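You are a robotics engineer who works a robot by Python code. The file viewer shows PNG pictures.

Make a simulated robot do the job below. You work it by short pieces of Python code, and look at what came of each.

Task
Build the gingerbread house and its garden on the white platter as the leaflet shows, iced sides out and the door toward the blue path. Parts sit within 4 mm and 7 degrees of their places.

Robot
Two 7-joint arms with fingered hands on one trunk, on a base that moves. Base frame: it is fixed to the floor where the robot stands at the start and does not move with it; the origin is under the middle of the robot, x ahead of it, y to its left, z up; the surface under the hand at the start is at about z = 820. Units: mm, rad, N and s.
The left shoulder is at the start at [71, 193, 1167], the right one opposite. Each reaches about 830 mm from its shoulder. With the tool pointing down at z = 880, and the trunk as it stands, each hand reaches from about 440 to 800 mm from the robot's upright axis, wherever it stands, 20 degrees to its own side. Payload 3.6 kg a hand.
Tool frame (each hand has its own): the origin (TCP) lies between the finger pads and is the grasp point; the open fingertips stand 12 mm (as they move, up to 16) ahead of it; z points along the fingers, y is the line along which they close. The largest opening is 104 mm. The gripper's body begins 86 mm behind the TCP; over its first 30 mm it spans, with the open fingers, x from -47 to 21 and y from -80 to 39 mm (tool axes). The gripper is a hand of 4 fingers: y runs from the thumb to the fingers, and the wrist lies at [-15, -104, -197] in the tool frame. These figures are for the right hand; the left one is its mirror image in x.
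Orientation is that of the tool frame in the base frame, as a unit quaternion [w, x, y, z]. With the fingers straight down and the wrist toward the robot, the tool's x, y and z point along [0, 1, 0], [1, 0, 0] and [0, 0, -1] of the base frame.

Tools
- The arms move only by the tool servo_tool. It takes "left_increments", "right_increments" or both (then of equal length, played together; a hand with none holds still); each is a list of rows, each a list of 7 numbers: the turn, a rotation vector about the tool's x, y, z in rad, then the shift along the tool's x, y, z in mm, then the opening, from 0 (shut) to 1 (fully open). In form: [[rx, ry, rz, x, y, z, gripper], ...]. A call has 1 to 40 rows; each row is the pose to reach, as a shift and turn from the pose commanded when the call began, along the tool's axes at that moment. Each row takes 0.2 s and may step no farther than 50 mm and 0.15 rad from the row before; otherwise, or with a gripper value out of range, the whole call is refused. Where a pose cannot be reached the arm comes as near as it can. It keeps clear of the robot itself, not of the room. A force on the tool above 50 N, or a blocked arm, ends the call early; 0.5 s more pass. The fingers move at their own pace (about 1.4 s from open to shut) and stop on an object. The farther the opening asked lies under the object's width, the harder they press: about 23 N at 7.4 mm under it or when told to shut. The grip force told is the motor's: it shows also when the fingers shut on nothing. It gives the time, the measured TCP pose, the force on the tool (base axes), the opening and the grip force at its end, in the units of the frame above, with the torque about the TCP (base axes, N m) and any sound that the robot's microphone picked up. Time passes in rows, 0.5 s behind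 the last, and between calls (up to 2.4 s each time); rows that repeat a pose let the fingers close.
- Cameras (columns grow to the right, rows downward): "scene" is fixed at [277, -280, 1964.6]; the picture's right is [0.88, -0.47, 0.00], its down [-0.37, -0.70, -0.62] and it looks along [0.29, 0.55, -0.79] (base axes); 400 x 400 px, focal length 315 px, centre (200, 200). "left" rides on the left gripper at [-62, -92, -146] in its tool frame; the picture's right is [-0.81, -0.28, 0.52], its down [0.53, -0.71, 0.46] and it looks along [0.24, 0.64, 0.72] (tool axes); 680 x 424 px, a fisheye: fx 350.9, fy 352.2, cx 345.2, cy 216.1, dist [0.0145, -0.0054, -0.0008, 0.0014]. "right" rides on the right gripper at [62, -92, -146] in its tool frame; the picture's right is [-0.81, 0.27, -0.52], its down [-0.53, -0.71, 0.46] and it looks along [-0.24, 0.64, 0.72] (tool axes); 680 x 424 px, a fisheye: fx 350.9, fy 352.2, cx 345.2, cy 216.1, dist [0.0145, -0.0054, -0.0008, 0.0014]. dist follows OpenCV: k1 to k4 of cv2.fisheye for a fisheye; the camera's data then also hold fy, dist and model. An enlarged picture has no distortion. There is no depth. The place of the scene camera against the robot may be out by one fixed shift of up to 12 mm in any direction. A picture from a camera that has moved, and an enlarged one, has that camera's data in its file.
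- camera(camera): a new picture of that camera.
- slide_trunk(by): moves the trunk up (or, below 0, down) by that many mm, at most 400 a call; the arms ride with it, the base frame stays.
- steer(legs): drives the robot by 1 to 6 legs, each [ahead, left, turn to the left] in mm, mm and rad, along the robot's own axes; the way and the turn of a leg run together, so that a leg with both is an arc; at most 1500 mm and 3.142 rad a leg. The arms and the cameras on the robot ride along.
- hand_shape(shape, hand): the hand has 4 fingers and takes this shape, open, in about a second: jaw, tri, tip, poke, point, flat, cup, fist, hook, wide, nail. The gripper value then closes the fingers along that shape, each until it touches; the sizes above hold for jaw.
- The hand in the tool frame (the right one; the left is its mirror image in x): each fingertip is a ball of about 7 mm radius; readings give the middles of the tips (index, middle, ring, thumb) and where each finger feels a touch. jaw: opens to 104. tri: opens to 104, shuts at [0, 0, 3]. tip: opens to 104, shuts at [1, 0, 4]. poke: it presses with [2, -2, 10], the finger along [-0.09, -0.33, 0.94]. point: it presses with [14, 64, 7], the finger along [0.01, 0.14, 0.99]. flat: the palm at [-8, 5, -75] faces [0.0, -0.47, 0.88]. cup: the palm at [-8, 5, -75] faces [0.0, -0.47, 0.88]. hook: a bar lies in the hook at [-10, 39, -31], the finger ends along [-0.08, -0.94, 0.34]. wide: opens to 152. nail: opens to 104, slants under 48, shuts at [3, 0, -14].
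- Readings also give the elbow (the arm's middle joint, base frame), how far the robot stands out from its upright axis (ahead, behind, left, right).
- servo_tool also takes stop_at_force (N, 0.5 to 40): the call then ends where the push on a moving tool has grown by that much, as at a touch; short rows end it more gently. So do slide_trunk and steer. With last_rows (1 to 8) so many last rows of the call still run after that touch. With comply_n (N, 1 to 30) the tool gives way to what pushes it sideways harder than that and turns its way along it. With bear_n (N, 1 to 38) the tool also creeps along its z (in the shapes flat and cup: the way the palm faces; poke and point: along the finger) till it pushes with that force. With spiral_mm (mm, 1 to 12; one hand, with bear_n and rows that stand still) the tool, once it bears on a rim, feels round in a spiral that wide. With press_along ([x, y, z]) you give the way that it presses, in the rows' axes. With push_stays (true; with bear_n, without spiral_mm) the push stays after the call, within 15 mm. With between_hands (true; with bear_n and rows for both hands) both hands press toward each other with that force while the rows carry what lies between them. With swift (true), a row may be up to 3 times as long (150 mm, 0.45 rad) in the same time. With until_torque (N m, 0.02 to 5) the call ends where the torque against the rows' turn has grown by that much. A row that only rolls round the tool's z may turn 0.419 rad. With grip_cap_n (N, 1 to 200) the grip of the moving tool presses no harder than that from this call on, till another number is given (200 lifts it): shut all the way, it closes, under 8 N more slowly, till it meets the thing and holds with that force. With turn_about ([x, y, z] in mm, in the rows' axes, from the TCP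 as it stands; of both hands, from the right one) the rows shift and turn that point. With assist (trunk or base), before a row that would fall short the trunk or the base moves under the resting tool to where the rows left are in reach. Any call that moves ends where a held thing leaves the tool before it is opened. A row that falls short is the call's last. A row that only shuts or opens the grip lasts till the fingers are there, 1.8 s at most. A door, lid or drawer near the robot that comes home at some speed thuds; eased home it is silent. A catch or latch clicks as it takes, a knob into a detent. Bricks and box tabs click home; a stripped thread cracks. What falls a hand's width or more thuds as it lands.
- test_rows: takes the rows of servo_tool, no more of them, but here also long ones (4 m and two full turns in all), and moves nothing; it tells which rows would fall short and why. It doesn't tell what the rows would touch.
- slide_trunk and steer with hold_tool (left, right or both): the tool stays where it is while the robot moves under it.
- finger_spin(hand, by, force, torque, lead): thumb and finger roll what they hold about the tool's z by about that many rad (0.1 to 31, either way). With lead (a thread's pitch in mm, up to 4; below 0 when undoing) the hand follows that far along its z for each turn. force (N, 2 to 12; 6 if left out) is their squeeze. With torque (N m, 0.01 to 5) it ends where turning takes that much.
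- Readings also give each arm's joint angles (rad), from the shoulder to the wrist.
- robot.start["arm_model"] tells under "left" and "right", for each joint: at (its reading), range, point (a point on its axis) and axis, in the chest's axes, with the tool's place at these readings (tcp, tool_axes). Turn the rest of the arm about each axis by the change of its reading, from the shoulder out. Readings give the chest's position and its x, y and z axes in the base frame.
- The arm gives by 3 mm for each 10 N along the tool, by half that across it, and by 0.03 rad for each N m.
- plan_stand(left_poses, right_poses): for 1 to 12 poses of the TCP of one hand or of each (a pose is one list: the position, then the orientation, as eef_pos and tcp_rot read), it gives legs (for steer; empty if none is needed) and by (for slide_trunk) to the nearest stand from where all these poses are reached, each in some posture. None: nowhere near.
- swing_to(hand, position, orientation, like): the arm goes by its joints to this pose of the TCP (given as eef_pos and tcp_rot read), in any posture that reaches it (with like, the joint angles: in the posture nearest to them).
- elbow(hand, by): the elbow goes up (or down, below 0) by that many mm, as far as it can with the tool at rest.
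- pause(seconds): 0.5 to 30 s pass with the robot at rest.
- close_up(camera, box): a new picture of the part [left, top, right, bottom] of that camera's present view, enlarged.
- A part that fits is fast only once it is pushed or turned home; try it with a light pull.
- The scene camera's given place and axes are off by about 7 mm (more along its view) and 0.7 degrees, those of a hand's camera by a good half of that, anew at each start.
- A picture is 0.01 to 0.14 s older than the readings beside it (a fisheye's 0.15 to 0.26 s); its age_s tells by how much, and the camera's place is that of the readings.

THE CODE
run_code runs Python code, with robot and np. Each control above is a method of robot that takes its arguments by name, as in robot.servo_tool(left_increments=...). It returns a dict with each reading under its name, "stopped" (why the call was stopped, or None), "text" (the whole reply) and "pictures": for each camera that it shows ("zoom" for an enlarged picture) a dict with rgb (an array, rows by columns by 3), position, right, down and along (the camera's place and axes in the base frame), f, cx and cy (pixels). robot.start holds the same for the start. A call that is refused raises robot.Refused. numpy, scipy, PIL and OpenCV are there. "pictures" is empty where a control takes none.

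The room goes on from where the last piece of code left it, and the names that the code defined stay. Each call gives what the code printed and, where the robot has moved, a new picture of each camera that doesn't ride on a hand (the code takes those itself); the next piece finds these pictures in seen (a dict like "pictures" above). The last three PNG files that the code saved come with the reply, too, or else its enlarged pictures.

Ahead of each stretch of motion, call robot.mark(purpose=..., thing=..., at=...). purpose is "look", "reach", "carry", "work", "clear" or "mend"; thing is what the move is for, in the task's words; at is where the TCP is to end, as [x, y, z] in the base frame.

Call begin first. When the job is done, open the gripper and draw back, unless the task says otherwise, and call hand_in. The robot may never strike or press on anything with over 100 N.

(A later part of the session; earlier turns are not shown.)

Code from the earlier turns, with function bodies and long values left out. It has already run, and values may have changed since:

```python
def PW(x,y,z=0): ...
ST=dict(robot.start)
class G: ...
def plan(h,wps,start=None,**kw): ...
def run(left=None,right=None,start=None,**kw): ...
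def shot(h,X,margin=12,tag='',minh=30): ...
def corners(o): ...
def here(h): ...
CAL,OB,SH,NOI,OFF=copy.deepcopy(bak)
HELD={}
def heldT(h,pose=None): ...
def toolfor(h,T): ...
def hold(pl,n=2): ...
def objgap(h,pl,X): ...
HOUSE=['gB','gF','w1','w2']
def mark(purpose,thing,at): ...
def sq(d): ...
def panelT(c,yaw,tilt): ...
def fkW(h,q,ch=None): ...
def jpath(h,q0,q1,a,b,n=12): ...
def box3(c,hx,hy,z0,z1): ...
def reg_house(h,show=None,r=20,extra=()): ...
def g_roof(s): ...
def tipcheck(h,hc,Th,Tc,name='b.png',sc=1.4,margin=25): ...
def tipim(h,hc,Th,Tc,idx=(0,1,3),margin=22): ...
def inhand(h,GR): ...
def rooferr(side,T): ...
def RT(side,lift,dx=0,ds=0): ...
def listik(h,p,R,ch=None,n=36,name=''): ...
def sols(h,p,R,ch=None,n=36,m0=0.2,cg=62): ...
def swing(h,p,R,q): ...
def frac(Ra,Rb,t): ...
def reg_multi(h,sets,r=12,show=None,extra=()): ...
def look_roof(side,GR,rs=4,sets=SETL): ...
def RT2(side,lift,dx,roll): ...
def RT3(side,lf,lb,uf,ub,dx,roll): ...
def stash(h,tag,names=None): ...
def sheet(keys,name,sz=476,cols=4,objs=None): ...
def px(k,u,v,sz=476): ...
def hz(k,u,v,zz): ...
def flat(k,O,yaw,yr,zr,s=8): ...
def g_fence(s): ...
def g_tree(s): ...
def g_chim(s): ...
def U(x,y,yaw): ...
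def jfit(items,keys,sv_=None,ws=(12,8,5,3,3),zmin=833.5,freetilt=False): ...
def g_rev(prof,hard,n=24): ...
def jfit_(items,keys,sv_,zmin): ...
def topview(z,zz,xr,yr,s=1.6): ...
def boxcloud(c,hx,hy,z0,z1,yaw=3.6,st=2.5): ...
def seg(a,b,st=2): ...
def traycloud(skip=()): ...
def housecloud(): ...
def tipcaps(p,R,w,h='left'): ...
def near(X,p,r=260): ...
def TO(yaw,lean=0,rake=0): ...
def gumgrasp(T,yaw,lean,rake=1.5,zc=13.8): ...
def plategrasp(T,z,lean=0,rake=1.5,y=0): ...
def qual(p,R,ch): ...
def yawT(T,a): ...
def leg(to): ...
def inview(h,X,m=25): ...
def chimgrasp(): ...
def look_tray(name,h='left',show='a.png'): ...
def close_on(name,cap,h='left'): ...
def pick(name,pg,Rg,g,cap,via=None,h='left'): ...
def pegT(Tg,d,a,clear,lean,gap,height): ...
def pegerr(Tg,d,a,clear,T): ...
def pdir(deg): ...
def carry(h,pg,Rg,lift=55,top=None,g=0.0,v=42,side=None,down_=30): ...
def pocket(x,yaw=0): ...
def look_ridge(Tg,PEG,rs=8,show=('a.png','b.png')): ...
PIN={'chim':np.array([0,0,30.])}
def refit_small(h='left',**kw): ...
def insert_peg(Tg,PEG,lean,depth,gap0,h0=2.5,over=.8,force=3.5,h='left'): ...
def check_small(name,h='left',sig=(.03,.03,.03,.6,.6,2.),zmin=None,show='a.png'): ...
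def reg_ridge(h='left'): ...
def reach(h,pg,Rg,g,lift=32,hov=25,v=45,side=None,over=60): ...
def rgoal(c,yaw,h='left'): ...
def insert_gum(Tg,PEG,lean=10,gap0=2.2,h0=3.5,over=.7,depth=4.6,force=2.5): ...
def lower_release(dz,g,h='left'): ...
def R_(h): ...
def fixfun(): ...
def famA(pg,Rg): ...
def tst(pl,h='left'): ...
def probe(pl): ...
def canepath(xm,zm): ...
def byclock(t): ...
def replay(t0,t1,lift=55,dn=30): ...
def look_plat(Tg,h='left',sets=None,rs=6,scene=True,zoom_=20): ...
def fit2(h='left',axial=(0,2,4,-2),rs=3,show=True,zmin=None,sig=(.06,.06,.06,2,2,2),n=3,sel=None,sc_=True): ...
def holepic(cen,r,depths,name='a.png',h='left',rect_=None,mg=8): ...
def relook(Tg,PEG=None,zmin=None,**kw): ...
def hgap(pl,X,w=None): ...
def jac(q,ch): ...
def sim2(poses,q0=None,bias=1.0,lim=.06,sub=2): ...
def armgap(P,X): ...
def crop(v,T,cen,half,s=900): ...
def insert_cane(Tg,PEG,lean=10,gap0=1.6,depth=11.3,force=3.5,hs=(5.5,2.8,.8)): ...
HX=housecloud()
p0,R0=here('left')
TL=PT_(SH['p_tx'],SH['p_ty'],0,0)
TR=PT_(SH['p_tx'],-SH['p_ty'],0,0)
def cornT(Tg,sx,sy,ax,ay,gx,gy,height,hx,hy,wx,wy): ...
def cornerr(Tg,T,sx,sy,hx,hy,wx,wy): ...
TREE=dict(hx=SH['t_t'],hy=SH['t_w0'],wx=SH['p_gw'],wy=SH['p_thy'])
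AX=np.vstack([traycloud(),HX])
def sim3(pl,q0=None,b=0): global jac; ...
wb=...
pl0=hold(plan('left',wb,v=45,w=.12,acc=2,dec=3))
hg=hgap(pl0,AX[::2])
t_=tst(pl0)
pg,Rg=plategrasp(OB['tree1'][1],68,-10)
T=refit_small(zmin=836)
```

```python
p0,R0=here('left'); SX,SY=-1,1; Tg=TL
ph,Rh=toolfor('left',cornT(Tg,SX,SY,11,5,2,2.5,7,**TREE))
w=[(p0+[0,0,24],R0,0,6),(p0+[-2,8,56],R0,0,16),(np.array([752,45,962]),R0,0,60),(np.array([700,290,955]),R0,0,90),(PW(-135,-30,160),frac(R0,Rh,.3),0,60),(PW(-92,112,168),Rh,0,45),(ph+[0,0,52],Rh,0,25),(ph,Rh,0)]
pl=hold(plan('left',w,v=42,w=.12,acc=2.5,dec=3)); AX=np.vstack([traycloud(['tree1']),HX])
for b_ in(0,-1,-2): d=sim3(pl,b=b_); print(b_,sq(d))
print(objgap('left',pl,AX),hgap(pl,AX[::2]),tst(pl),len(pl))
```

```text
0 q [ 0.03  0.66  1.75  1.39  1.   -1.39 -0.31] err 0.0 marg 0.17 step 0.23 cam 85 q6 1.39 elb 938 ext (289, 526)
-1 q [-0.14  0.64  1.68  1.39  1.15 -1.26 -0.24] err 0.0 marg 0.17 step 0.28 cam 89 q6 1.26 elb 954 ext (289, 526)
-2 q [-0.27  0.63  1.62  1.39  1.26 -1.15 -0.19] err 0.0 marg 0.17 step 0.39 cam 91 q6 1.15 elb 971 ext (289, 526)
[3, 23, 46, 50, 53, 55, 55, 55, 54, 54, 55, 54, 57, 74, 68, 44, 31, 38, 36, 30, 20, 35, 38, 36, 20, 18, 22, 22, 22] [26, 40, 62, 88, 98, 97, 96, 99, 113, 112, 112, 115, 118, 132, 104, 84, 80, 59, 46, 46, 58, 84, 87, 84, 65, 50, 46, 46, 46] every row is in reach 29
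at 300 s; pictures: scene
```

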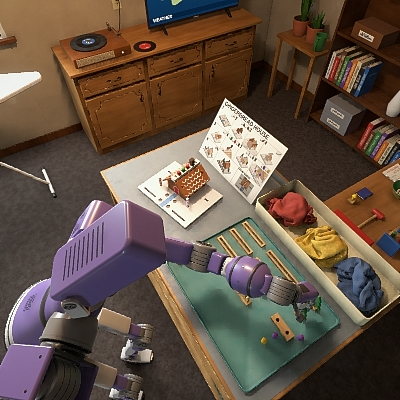

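```python
mark('carry','tree',ph); run(left=pl)
T=relook(Tg,axial=(0,),rs=5,n=6); cornerr(Tg,T,SX,SY,**TREE)
holepic(Tg[1],12,(0,10,12),name='b.png',rect_=(SH['p_gw'],SH['p_thy']),mg=14)
```

```text
t 305.8 rows 29 stopped: None left_mean force: [0.18, 0.22, -0.35] | left_touch: [[-9.0, 1.9, 4.6], [9.9, 3.2, 3.3], -, [-1.6, -5.9, 3.4]] | right_mean force: [0.25, 0.22, 0.26] | left joints allow a turn about the tool's z of: [0.873, -2.618]
left pos [634.4  716.62 916.49] F [0.1, 0.2, 0.4] T [-0.01, 0.01, 0.03] w 2.4 gf 11.2 q [-0.08  0.66  1.7   1.38  1.1  -1.31 -0.27] elb [297.8, 526.4, 970.4]
   off target [4.01 1.17 0.5 ] [-0.04  0.32 -0.32]
register left n 1887 inl 0.82 hand is off its reading by [-0.55 -0.02 -2.46] [-0.4   0.23 -0.18]
    [(189.3, [-1.4, 0.1, 1.6]), (188.8, [-1.4, 0.1, 1.6]), (188.5, [-1.4, 0.1, 1.5]), (185.4, [-1.7, 0.0, 1.9]), (183.4, [-1.4, 0.1, 1.6])]
fit held tree1 n 324 of 357 med 0.48 inl 0.74 rot [-0.01 -0.03  0.1 ] t [-0.16 -0.09  0.21] sd [0.09 0.08 0.16] [0.23 0.13 0.32]
    pinch point in tool [-0.78 -1.14  1.63] axis [-0.18  0.03 -0.98]
ERR pos [ 2.49 -1.96  8.28] rot [-5.06 -9.58 -2.04]
   low corner: gx 3.45 gy 2.67 height 6.81 | ax 9.6 ay 5.1 yaw -2.0 | centre off [ 2.49 -1.96  8.28]
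at 306 s; pictures: scene, a.png, b.png
```

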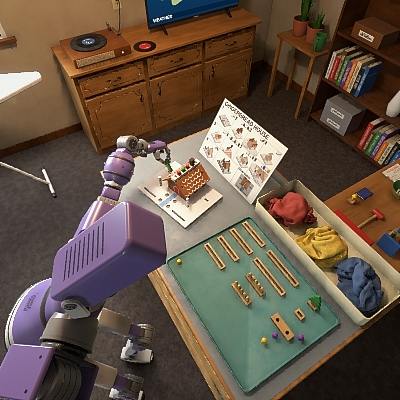

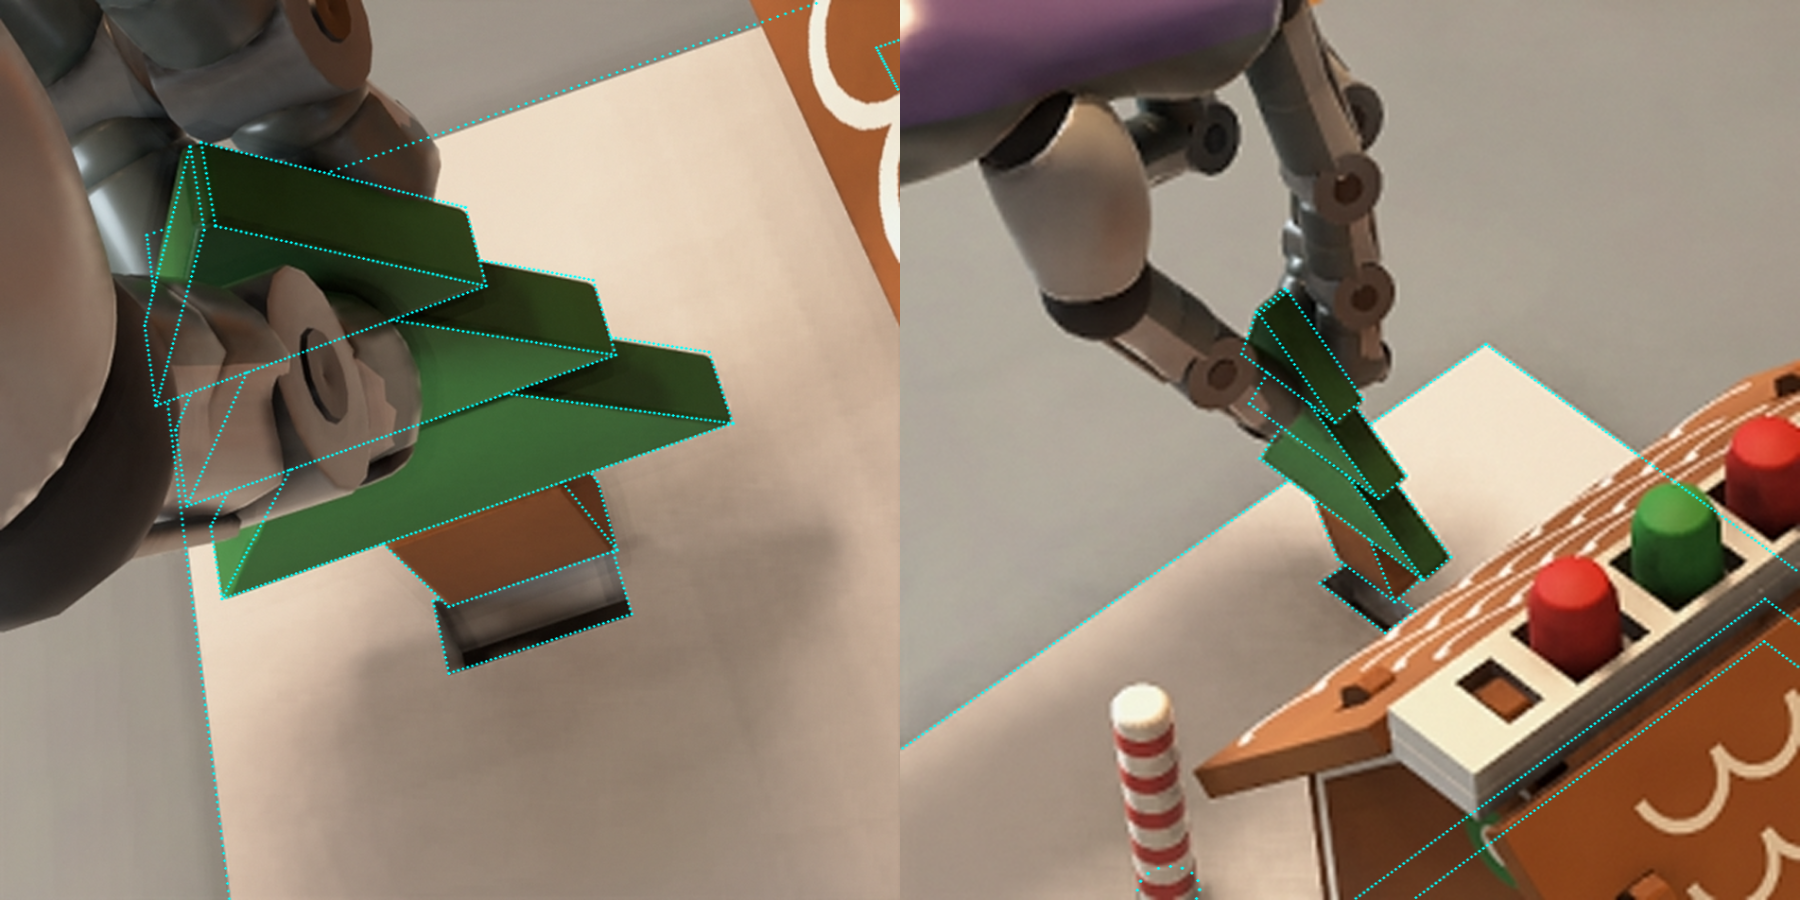

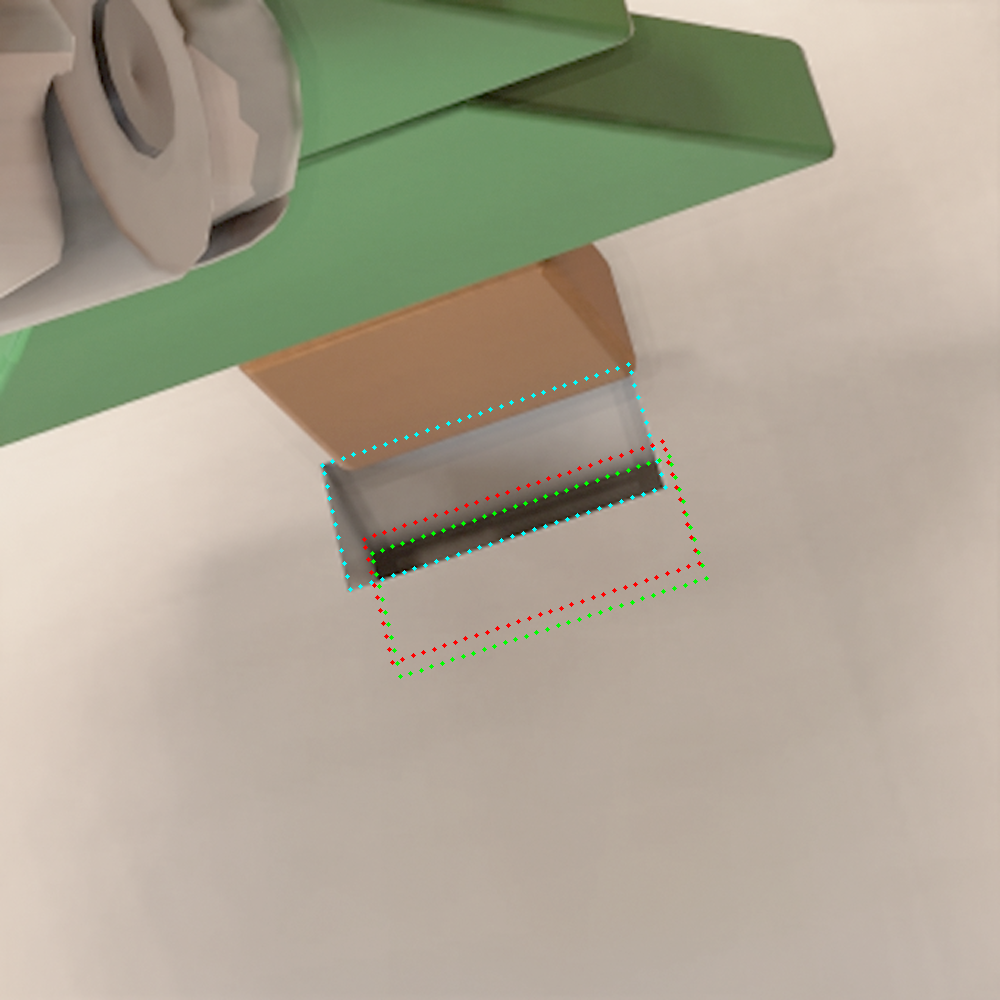

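```python
def insert_corner(Tg,sx,sy,G_,ax=11,ay=5,gx=2,gy=2.3,depth=11.5,force=3.5,hs=(4.5,2.3,.5),X=None):
    cx,cy=G_['wx']-G_['hx'],G_['wy']-G_['hy']
    st=[(ax,ay,gx,gy,h_) for h_ in hs]+[(ax,ay,gx*.95,gy*.95,-.8),(ax,ay,gx*.45,gy*.5,-1.5),(ax*.95,ay*.95,-.5,-.4,-2.2),(ax*.73,ay*.72,-.5,-.4,-2.9),(ax*.48,ay*.46,-.3,-.2,-3.7),(ax*.24,ay*.2,0,cy*.3,-4.7),(ax*.06,ay*.04,cx*.7,cy*.8,-6.2),(0,0,cx,cy,-8.3),(0,0,cx,cy,-(8.3+depth)/2-.2),(0,0,cx,cy,-depth)]
    pl=[toolfor('left',cornT(Tg,sx,sy,*s,**G_))+(0.0,) for s in st]
    hg=hgap(pl,HX); print('   gaps',hg,sq(sim2(pl,bias=0))); assert min(hg)>=2
    return run(left=pl,stop_at_force=force)
mark('carry','tree',toolfor('left',(Tg[0],Tg[1]-[0,0,12]))[0])
r=insert_corner(Tg,SX,SY,TREE)
T=relook(Tg,zmin=838,axial=(0,),rs=3,n=5)
```

```text
gaps [44, 43, 42, 41, 42, 42, 41, 38, 36, 34, 33, 32, 32] q [-0.12  0.75  1.59  1.32  0.97 -1.34 -0.15] err 0.0 marg 0.66 step 0.03 cam 89 q6 1.28 elb 962 ext (496, 510)
t 308.0 rows 13 stopped: stopped in row 9 (left hand): the force on the tool changed by as much as was asked; the commanded pose now lies on the row's line, as far along as the tool got left_touch: [[-7.5, 1.0, 4.6], [8.1, 3.2, 4.1], -, [0.1, -6.2, 3.4]] | left joints allow a turn about the tool's z of: [1.047, -2.618] | stopped in row 9 (left hand): the force on the tool changed by as much as was asked; the commanded pose now lies on the row's line, as far along as the tool got
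left pos [633.53 716.35 907.98] F [-0.5, 0.6, 0.6] T [-0.04, 0.03, -0.01] w 2.5 gf 11.3 q [-0.08  0.64  1.68  1.4   1.06 -1.28 -0.24] elb [291.1, 524.5, 963.8]
   off target [-10.12   1.16  12.57] [ -0.65 -10.4   -0.23]
register left n 1820 inl 0.81 hand is off its reading by [-1.44  0.75 -2.05] [-0.34  0.46 -0.14]
    [(178.9, [1.7, -1.5, -0.7]), (176.7, [1.7, -1.5, -0.6]), (165.4, [1.7, -2.3, -0.7]), (156.9, [1.6, -2.1, -0.6]), (155.7, [1.8, -2.2, -0.7])]
fit held tree1 n 266 of 313 med 0.37 inl 0.79 rot [0.04 0.02 0.01] t [ 0.01 -0.    0.01] sd [0.14 0.09 0.22] [0.28 0.17 0.39]
    pinch point in tool [-0.27 -0.5   2.62] axis [-0.16  0.02 -0.99]
ERR pos [ 2.32 -0.92 -0.67] rot [ -5.25 -10.05  -2.39]
at 308 s; pictures: scene, a.png
```

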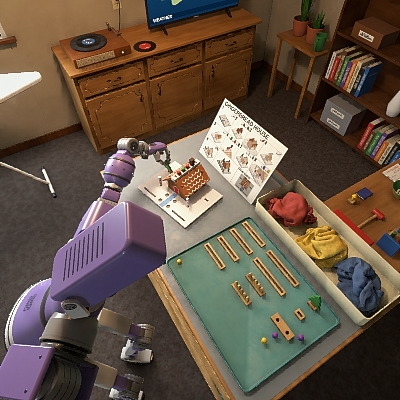

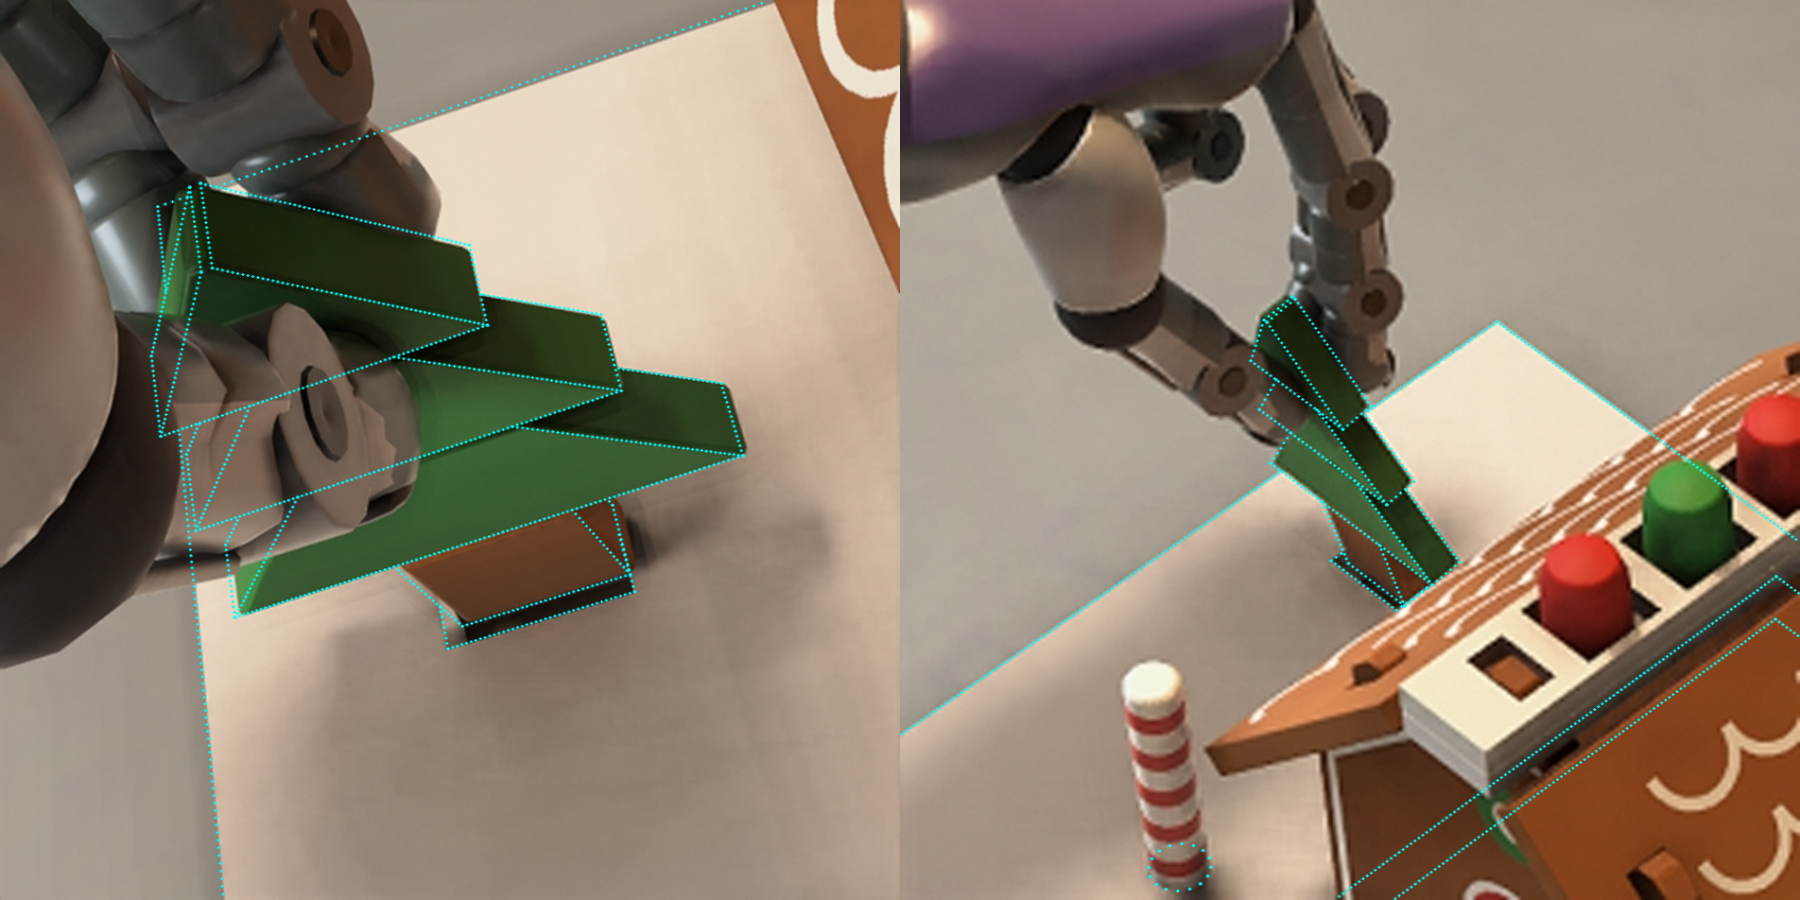

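```python
cornerr(Tg,T,SX,SY,**TREE)
def finish_corner(Tg,sx,sy,G_,ax,ay,h0,ox=1.2,oy=.5,depth=11.5,force=3.5):
    cx,cy=G_['wx']-G_['hx'],G_['wy']-G_['hy']
    st=[(ax,ay,.4,.6,h0+.3),(ax,ay,-ox,-oy,h0),(ax*.8,ay*.75,-ox,-oy,h0-.7),(ax*.55,ay*.5,-ox*.7,-oy*.6,h0-1.6),(ax*.3,ay*.22,-ox*.3,cy*.3,h0-2.7),(ax*.08,ay*.05,cx*.3,cy*.8,h0-4.2),(0,0,cx*.6,cy,-8.5),(0,0,cx*.6,cy,-(8.5+depth)/2-.2),(0,0,cx*.6,cy,-depth)]
    pl=[toolfor('left',cornT(Tg,sx,sy,*s,**G_))+(0.0,) for s in st]
    return run(left=pl,stop_at_force=force)
r=finish_corner(Tg,SX,SY,TREE,10,5.2,-2.0)
T=relook(Tg,zmin=838,axial=(0,),rs=3,n=5); cornerr(Tg,T,SX,SY,**TREE)
```

```text
low corner: gx 3.36 gy 1.61 height -2.21 | ax 10.1 ay 5.3 yaw -2.4 | centre off [ 2.32 -0.92 -0.67]
t 310.2 rows 9 stopped: None left_touch: [[-7.8, 1.6, 3.8], [8.5, 3.4, 2.7], -, [-1.6, -6.1, 2.2]] | left joints allow a turn about the tool's z of: [0.873, -2.094]
left pos [643.28 715.28 897.23] F [0.1, 0.5, -1.0] T [-0.01, 0.04, 0.0] w 2.5 gf 11.3 q [-0.13  0.73  1.58  1.37  0.93 -1.34 -0.08] elb [308.7, 541.5, 988.0]
   off target [0.29 0.75 0.75] [ 0.37 -0.42  0.19]
register left n 1695 inl 0.71 hand is off its reading by [ 0.17 -0.75 -0.57] [-0.31  0.15 -0.05]
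    [(156.3, [0.2, -0.1, 0.4]), (154.5, [0.6, 0.3, -0.5]), (154.4, [0.6, 0.4, -0.5]), (153.9, [0.6, 0.3, -0.5]), (131.7, [-0.9, -1.3, 0.4])]
fit held tree1 n 262 of 285 med 0.51 inl 0.69 rot [-0.   -0.01 -0.02] t [ 0.01  0.   -0.01] sd [0.19 0.1  0.23] [0.26 0.26 0.56]
    pinch point in tool [ 0.05 -0.62  2.17] axis [-0.15  0.02 -0.99]
ERR pos [  0.78  -0.24 -10.93] rot [-0.39 -0.6  -0.94]
   low corner: gx 1.44 gy 0.95 height -11.03 | ax 0.6 ay 0.4 yaw -0.9 | centre off [  0.78  -0.24 -10.93]
at 310 s; pictures: scene, a.png
```

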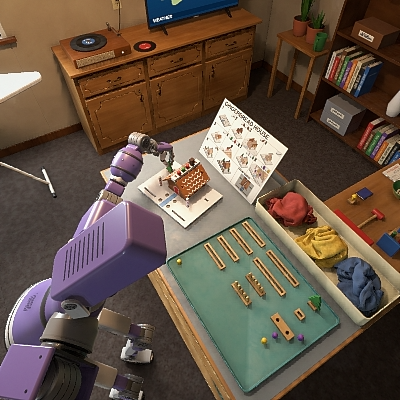

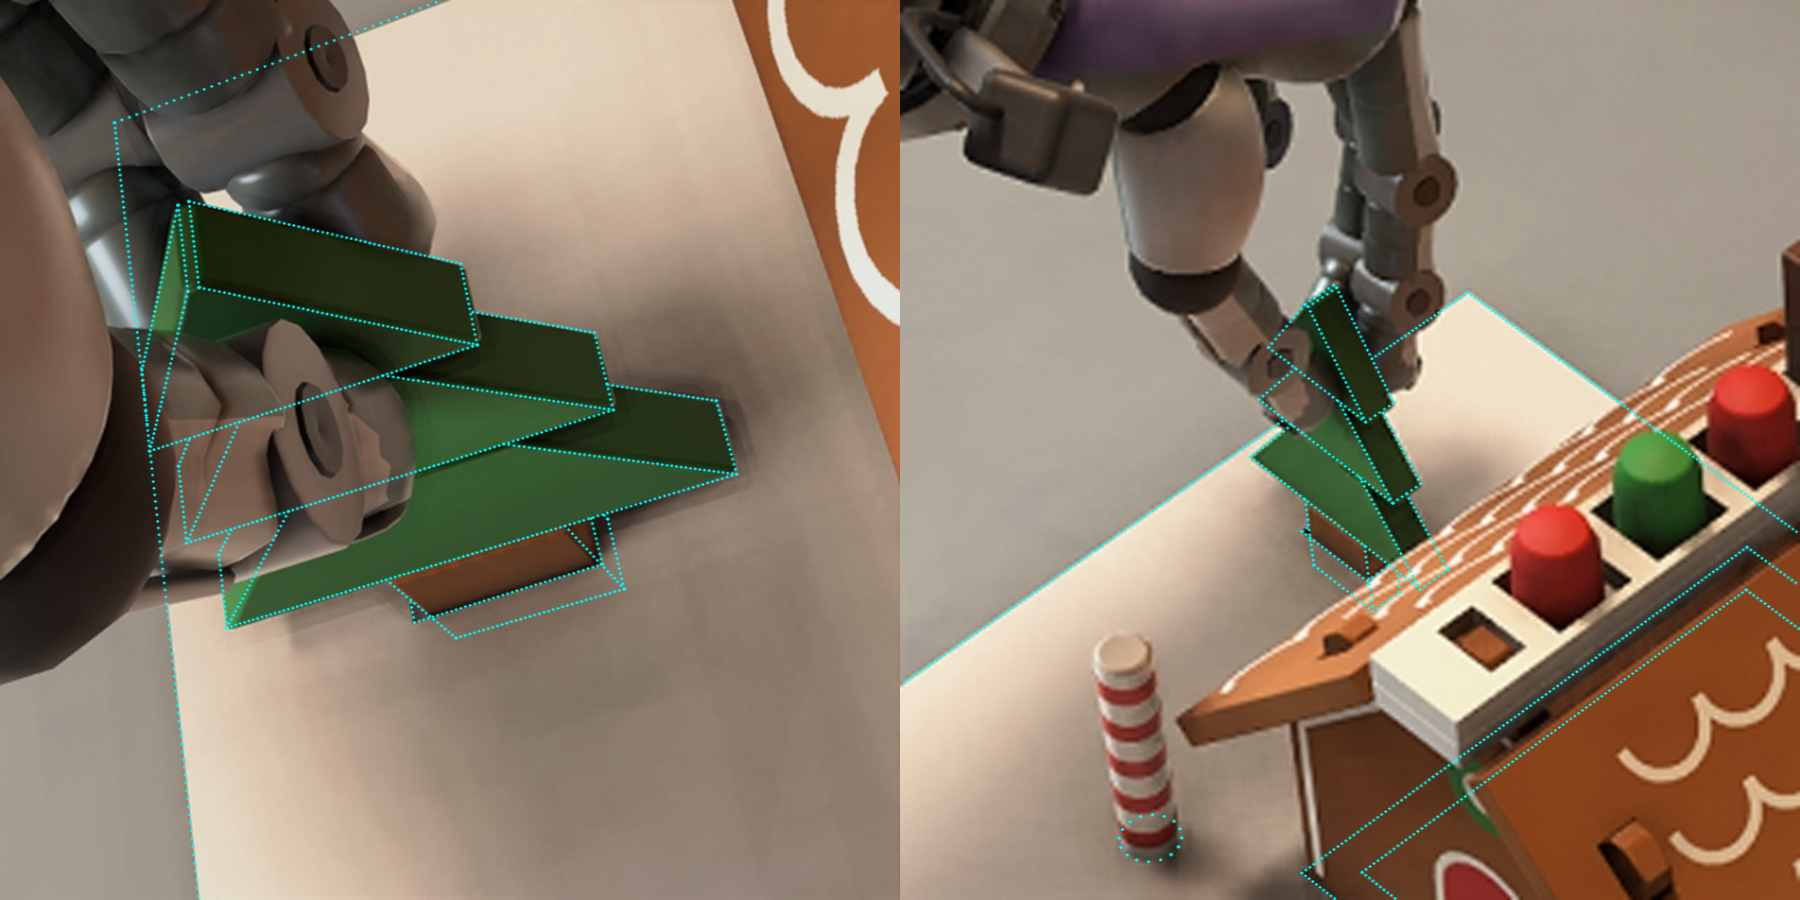

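```python
lower_release(.8,.26)
OB['tree1']=('tree',(TL[0],TL[1]-[0,0,12])); HOUSE.append('tree1'); HX=housecloud()
def regside(s): reg_multi('left',[[PW(x,y,0) for x in(-165,-55) for y in(15*s,160*s)],[PW(x,y,z) for x in(-78,78) for y in(0,130*s) for z in(0,80)]],r=20)
regside(1); check_small('tree1',zmin=838.5)
p0,R0=here('left'); AX=np.vstack([traycloud(),HX])
pg,Rg=plategrasp(OB['tree2'][1],67,-15)
wb=[(p0+[0,0,45],R0,.26,14),(PW(-95,100,122),R0,.26,40),(PW(-146,0,126),frac(R0,Rg,.4),.26,50),(np.array([715,290,922]),Rg,.26,90),(pg+[-4,18,62],Rg,.26,35),(pg+[0,0,34],Rg,.26)]
pl0=hold(plan('left',wb,v=45,w=.12,acc=2,dec=3)); print(hgap(pl0,AX[::2]),tst(pl0+[(pg,Rg,.26)]))
for b_ in(0,-.5,-1,-2): d0=sim3(pl0+[(pg,Rg)],b=b_); print('   ',b_,sq(d0))
```

```text
t 312.0 None w 25.6 touch None F [0.0, -0.4, 0.1] []
register left n 2060 inl 0.72 hand is off its reading by [ 0.39 -0.26 -1.82] [-0.4   0.17  0.01]
fit tree1 n 302 of 315 med 0.49 inl 0.81 rot [-0.2  -0.02  0.58] t [ 0.24  0.4  -0.37] sd [0.2  0.11 0.29] [0.21 0.15 0.51]
   tree1 off its place by [ 0.35  0.31 -0.37] tilt 0.2
[8, 20, 33, 50, 35, 23, 22, 31, 43, 55, 84, 99, 84, 81, 81, 85, 90, 86, 79, 73, 67, 56, 34, 20, 15, 15, 15] every row is in reach
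    0 q [ 1.55  0.22 -0.53  0.92  0.15 -1.26  1.08] err 0.0 marg 0.21 step 0.21 cam 91 q6 1.26 elb 935 ext (298, 563)
    -0.5 q [ 1.57  0.26 -0.63  0.92  0.23 -1.25  1.13] err 0.0 marg 0.21 step 0.23 cam 91 q6 1.25 elb 941 ext (298, 563)
    -1 q [ 1.6   0.29 -0.73  0.92  0.29 -1.24  1.18] err 0.0 marg 0.21 step 0.26 cam 91 q6 1.24 elb 947 ext (298, 563)
    -2 q [ 1.65  0.34 -0.89  0.92  0.42 -1.21  1.25] err 0.0 marg 0.21 step 0.36 cam 92 q6 1.21 elb 958 ext (298, 563)
at 312 s; pictures: scene, a.png
```

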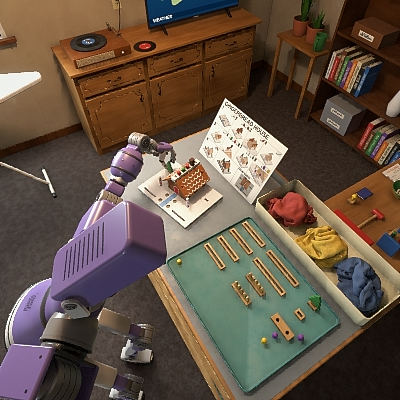

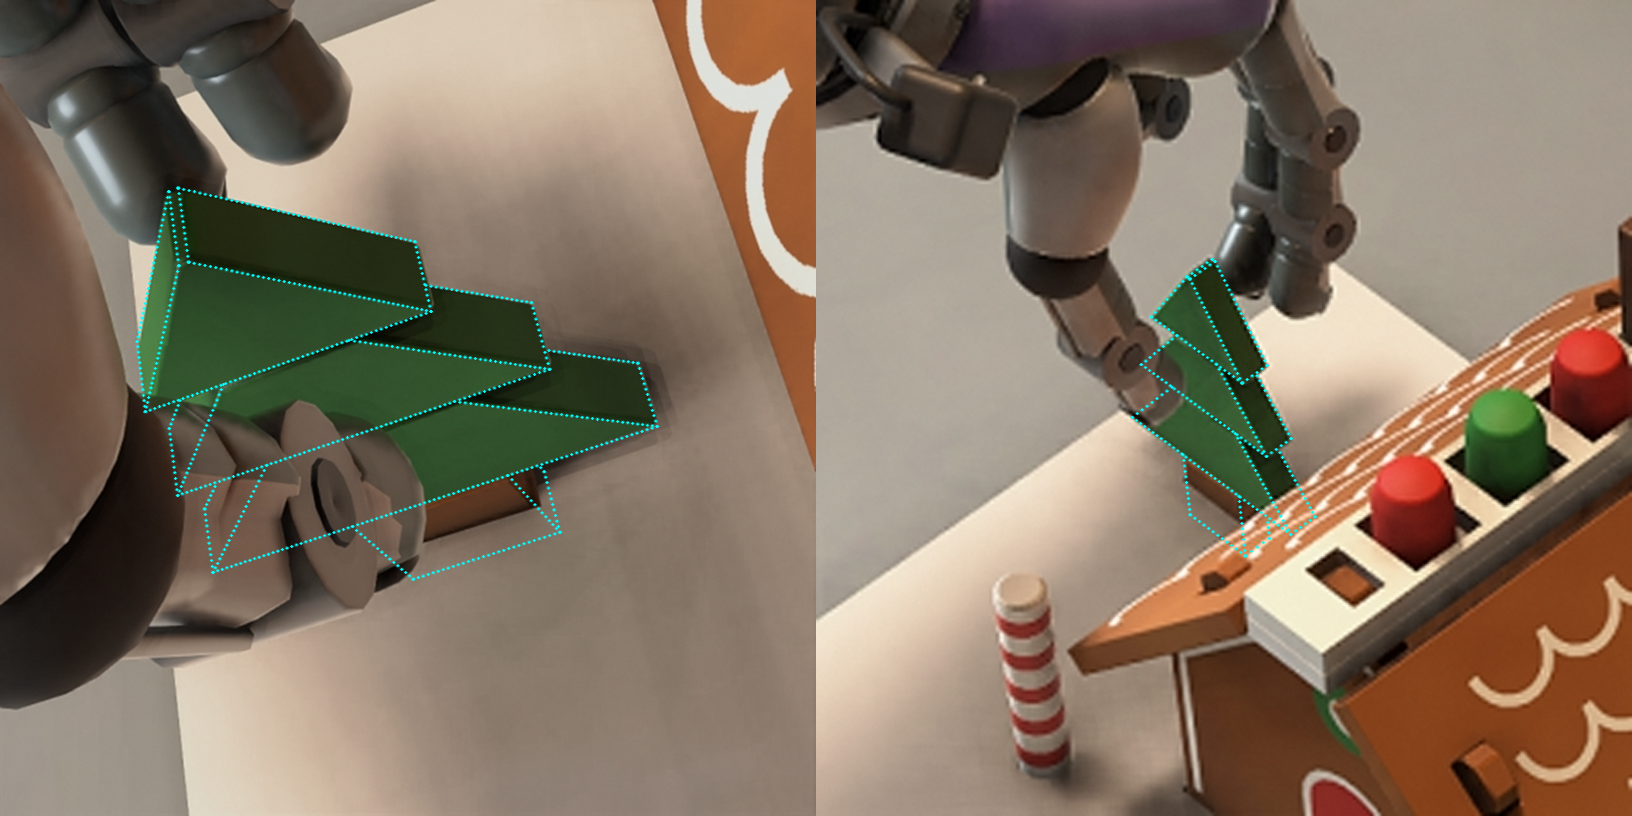

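```python
mark('reach','tree',pg); run(left=pl0)
look_tray('tree2')
```

```text
t 317.5 rows 27 stopped: None left_mean force: [0.09, 0.04, -0.06] | right_mean force: [-0.25, -0.02, -0.3] | left joints allow a turn about the tool's z of: [1.396, -0.524]
left pos [ 829.77 -116.12  926.64] F [-0.9, -0.6, -0.3] T [0.0, 0.0, -0.04] w 25.8 gf 0.1 q [ 1.59  0.23 -0.52  0.95  0.15 -1.33  1.06] elb [532.0, 153.2, 1039.3]
   off target [ 1.57  0.33 -0.54] [ 0.47 -0.06  0.08]
register left n 156 inl 0.81 hand is off its reading by [-1.12 -1.67  0.69] [-0.02  0.01  0.02]
fit tree2 (with ) n 185 of 190 med 0.34 inl 0.84 rot [-0.    0.   -0.15] t [0.05 0.12 0.  ] sd [0.01 0.01 0.15] [0.04 0.08 0.01]
at 318 s; pictures: scene, a.png
```

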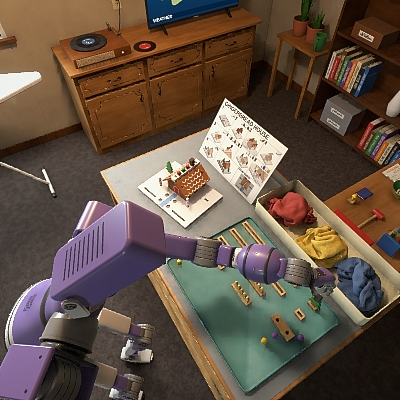

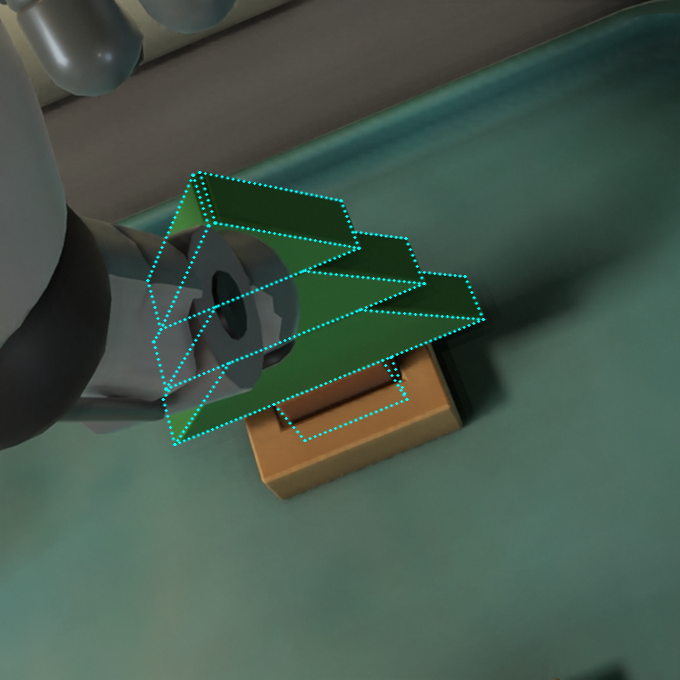

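```python
pg,Rg=plategrasp(OB['tree2'][1],67.5,-15); PIN['tree2']=np.array([0,0,67.5])
pick('tree2',pg,Rg,.26,11)
T=refit_small(zmin=836); print(T)
p0,R0=here('left'); Tg=TR; AX=np.vstack([traycloud(['tree2']),HX])
for sx,sy in((1,-1),(-1,-1)):
    ph,Rh=toolfor('left',cornT(Tg,sx,sy,11,5,2,2.3,7,**TREE))
    w=[(p0+[0,0,24],R0,0,6),(p0+[-4,8,52],R0,0,16),(np.array([805,45,950]),R0,0,60),(np.array([755,300,945]),frac(R0,Rh,.7),0,70),(ph+[0,0,26],Rh,0,20),(ph,Rh,0)]
    pl=hold(plan('left',w,v=42,w=.12,acc=2.5,dec=3))
    ins=[toolfor('left',cornT(Tg,sx,sy,*s,**TREE))+(0,) for s in((11,5,2,2.5,0),(11,5,-.6,-.6,-2),(0,0,.5,.75,-6),(0,0,.5,.75,-12))]
    for b_ in(0,-1): d=sim3(pl,b=b_); print(sx,sy,b_,sq(d),'|',sq(sim2(ins,q0=d['q'],bias=0)))
    print(objgap('left',pl,AX),hgap(pl,AX[::2]),hgap(ins,HX),objgap('left',ins,HX),tst(pl),len(pl))
```

```text
t 319.0 rows 5 stopped: None left joints allow a turn about the tool's z of: [1.396, -0.524]
left pos [ 828.97 -114.88  892.44] F [-0.2, 0.2, -0.4] T [0.0, 0.0, 0.02] w 25.8 gf 0.0 q [ 1.53  0.23 -0.52  0.95  0.14 -1.26  1.08] elb [526.8, 158.1, 1022.2]
   off target [ 0.71  1.44 -1.24] [-0.3  -0.29  0.12]
closed t 320.3 touch [[-8.2, 1.4, 4.9], [9.1, 3.4, 3.7], None, [0.2, -6.0, 2.6]] w 1.8 gf 11.3 F [1.0, 0.3, 0.0]
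fit held tree2 n 146 of 187 med 0.46 inl 0.87 rot [-0.14  0.05 -0.2 ] t [ 0.22  0.04 -0.34] sd [0.17 0.19 0.31] [0.49 0.12 0.81]
   axis in tool [-0.26  0.   -0.96] pinch point off [ 0.03 -0.65  0.15] turned by [-0.49  0.18  3.28] tilt 1.6
   pinch centre in tool [ 0.03 -0.65  3.65] touch y -0.9 -> shift along view -0.18
(array([[ 1.  , -0.01, -0.03],
       [ 0.01,  1.  , -0.  ],
       [ 0.03, -0.  ,  1.  ]]), array([ 830.33, -115.97,  821.38]))
1 -1 0 q [ 0.25  0.87  0.99  1.7   0.75 -1.68  0.5 ] err 0.0 marg 0.26 step 0.18 cam 93 q6 1.27 elb 978 ext (394, 561) | q [ 0.19  0.64  1.1   1.88  0.71 -1.5   0.44] err 0.0 marg 0.34 step 0.2 cam 93 q6 1.5 elb 933 ext (401, 442)
1 -1 -1 q [ 0.08  0.94  1.    1.7   0.87 -1.59  0.59] err 0.0 marg 0.35 step 0.2 cam 93 q6 1.27 elb 999 ext (394, 561) | q [ 0.04  0.71  1.08  1.88  0.79 -1.4   0.54] err 0.0 marg 0.44 step 0.22 cam 93 q6 1.4 elb 957 ext (401, 442)
[3, 21, 41, 42, 44, 45, 45, 45, 47, 45, 43, 42, 40, 57, 86, 59, 26, 18, 22, 22, 22] [33, 45, 59, 62, 65, 68, 72, 76, 80, 84, 88, 90, 92, 101, 118, 88, 59, 42, 38, 38, 38] [35, 36, 27, 23] [24, 28, 24, 27] every row is in reach 21
-1 -1 0 q [-0.02  0.61  1.08  2.09  0.61 -1.32  0.58] err 0.0 marg 0.36 step 0.19 cam 93 q6 1.27 elb 944 ext (337, 561) | q [ 0.02  0.71  1.08  1.88  0.8  -1.39  0.55] err 0.0 marg 0.42 step 0.21 cam 93 q6 1.3 elb 940 ext (352, 402)
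-1 -1 -1 q [-0.17  0.68  1.08  2.09  0.65 -1.23  0.71] err 0.0 marg 0.36 step 0.25 cam 93 q6 1.23 elb 972 ext (337, 561) | q [-0.15  0.78  1.08  1.88  0.87 -1.28  0.66] err 0.0 marg 0.42 step 0.25 cam 93 q6 1.21 elb 970 ext (352, 402)
[3, 21, 41, 42, 44, 45, 45, 45, 45, 45, 45, 44, 40, 57, 85, 60, 26, 18, 22, 22, 22] [33, 45, 59, 62, 65, 68, 72, 77, 82, 87, 92, 98, 101, 108, 122, 91, 64, 46, 42, 42, 42] [38, 40, 27, 23] [24, 28, 24, 27] every row is in reach 21
at 320 s; pictures: scene, a.png
```

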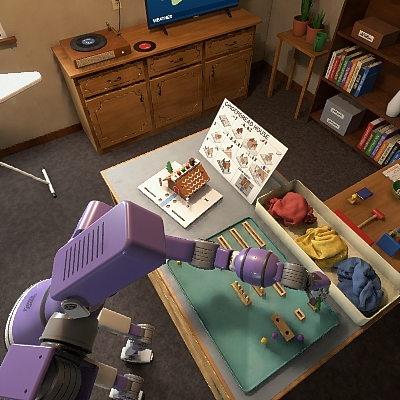

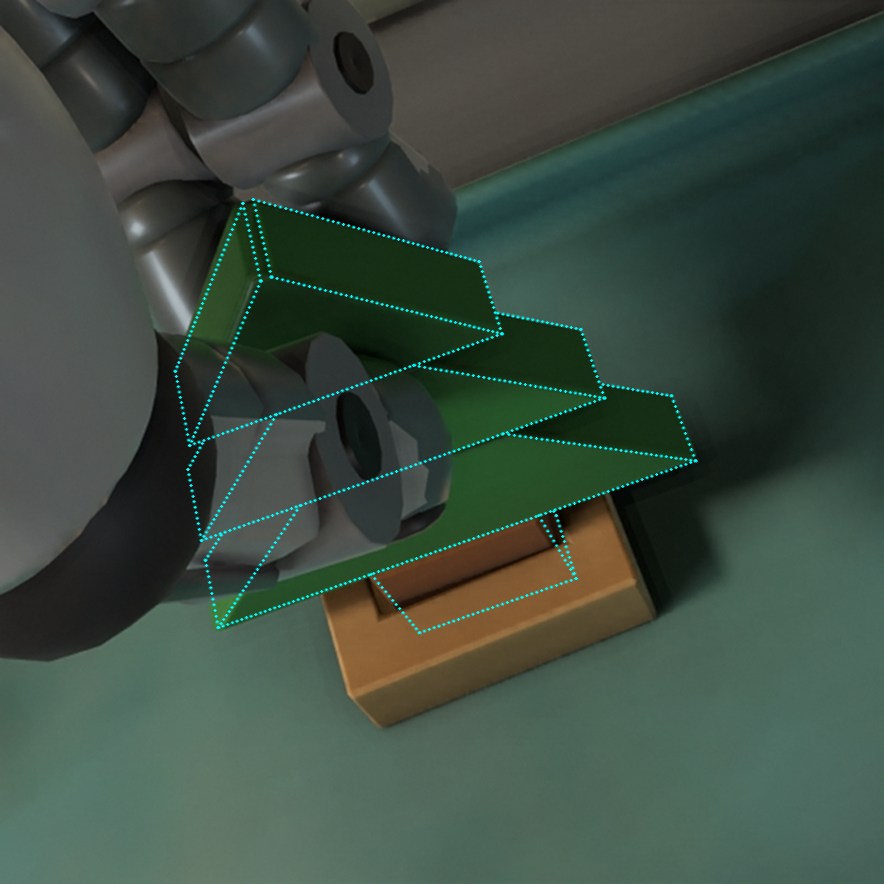

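```python
SX,SY=-1,-1
mark('carry','tree',ph); run(left=pl)
T=relook(Tg,axial=(0,1.5),rs=4,n=4); cornerr(Tg,T,SX,SY,**TREE)
```

```text
t 324.6 rows 21 stopped: None left_mean force: [-0.05, 0.11, -0.47] | left_touch: [[-9.5, 1.5, 3.5], [8.9, 3.6, 4.3], -, [0.1, -5.4, 2.7]] | right_mean force: [-0.17, -0.48, -0.16] | left joints allow a turn about the tool's z of: [3.665, -1.047]
left pos [708.91 472.03 916.81] F [0.5, -0.2, 0.0] T [-0.02, -0.03, -0.01] w 1.7 gf 10.7 q [-0.01  0.61  1.09  2.09  0.62 -1.33  0.56] elb [307.5, 503.9, 940.5]
   off target [ 1.71 -1.58  1.29] [ 0.1   0.21 -0.37]
register left n 726 inl 0.58 hand is off its reading by [-0.36  0.74 -1.63] [ 0.65  0.45 -0.07]
    [(169.2, [-2.4, -0.4, 3.7]), (165.4, [-2.3, -0.3, 3.6]), (149.3, [-2.0, -0.1, 3.0]), (145.8, [-1.8, -0.0, 2.7]), (144.8, [-1.6, 0.1, 2.5])]
fit held tree2 n 285 of 331 med 0.50 inl 0.73 rot [ 0.01 -0.04 -0.01] t [-0.13 -0.08  0.18] sd [0.09 0.09 0.17] [0.25 0.18 0.34]
    pinch point in tool [-1.3  -1.53 -0.55] axis [-0.27  0.02 -0.96]
ERR pos [-0.64  0.89 12.08] rot [ 6.18 -9.71 -1.64]
   low corner: gx -0.27 gy 1.87 height 10.37 | ax 9.7 ay 6.2 yaw -1.6 | centre off [-0.64  0.89 12.08]
at 325 s; pictures: scene, a.png
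```

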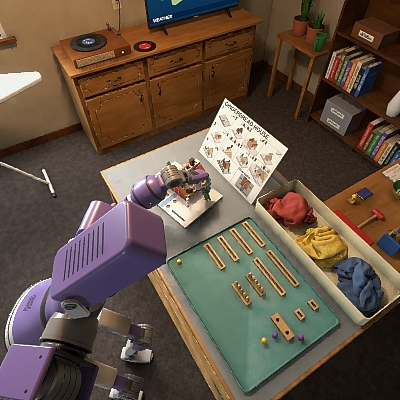

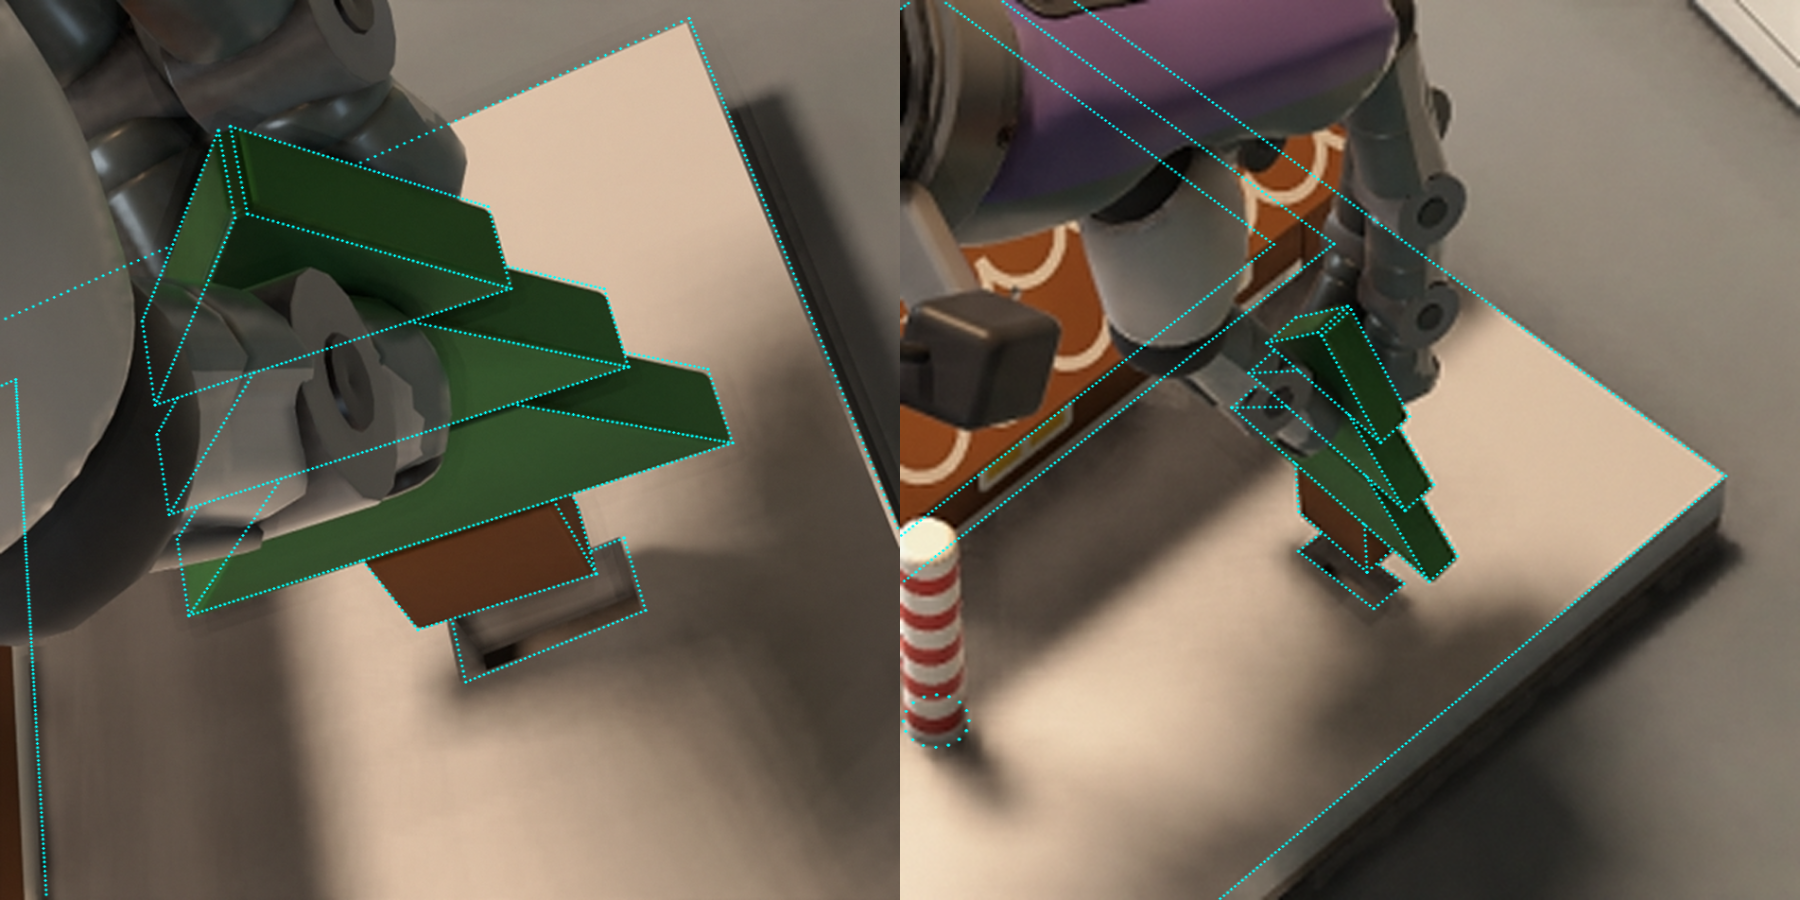

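```python
H_save=HELD['left']; NOI.pop(('left',ST['clock']),None)
sets=[[PW(x,y,0) for x in(-30,80) for y in(-165,-55)],[PW(x,y,z) for x in(-100,0) for y in(-165,-55) for z in(0,60)],[PW(x,y,z) for x in(-78,20) for y in(-80,-10) for z in(40,110)]]
reg_multi('left',sets,r=25,show='b.png')
T=heldT('left'); look_plat.z=(shot('left',corners(('tree',T)),margin=22,minh=50),shot('scene',corners(('tree',T)),margin=6,minh=20))
T=fit2(axial=(0,-2,-4),rs=2,n=2,sc_=False); cornerr(Tg,T,SX,SY,**TREE)
T=fit2(axial=(0,2),rs=2,n=2); cornerr(Tg,T,SX,SY,**TREE)
```

```text
register left n 1053 inl 0.68 hand is off its reading by [ 0.01  0.84 -1.93] [0.95 0.61 0.26]
    [(113.1, [0.6, 0.3, -0.8]), (112.4, [0.5, 0.3, -0.7]), (110.6, [1.6, 0.8, -2.4]), (106.1, [1.5, 0.8, -2.4]), (106.1, [1.8, 0.7, -2.7])]
fit held tree2 n 207 of 245 med 0.67 inl 0.65 rot [-0.03  0.06 -0.06] t [ 0.15  0.12 -0.19] sd [0.11 0.12 0.2 ] [0.34 0.25 0.46]
    pinch point in tool [-0.85 -0.76  0.48] axis [-0.27  0.02 -0.96]
   low corner: gx 0.66 gy 2.65 height 9.07 | ax 9.4 ay 6.6 yaw -1.8 | centre off [ 0.32  1.65 10.83]
    [(143.0, [-0.3, -0.1, 0.5]), (142.8, [-0.3, -0.1, 0.6]), (141.1, [-0.5, -0.2, 0.9]), (139.9, [-0.5, -0.2, 0.9])]
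fit held tree2 n 275 of 320 med 0.74 inl 0.63 rot [ 0.01 -0.03 -0.01] t [-0.09 -0.06  0.12] sd [0.1  0.11 0.2 ] [0.29 0.21 0.39]
    pinch point in tool [-1.12 -1.21 -0.2 ] axis [-0.27  0.02 -0.96]
   low corner: gx 0.27 gy 2.49 height 9.71 | ax 9.5 ay 6.6 yaw -1.8 | centre off [-0.06  1.49 11.49]
at 325 s; pictures: a.png
```

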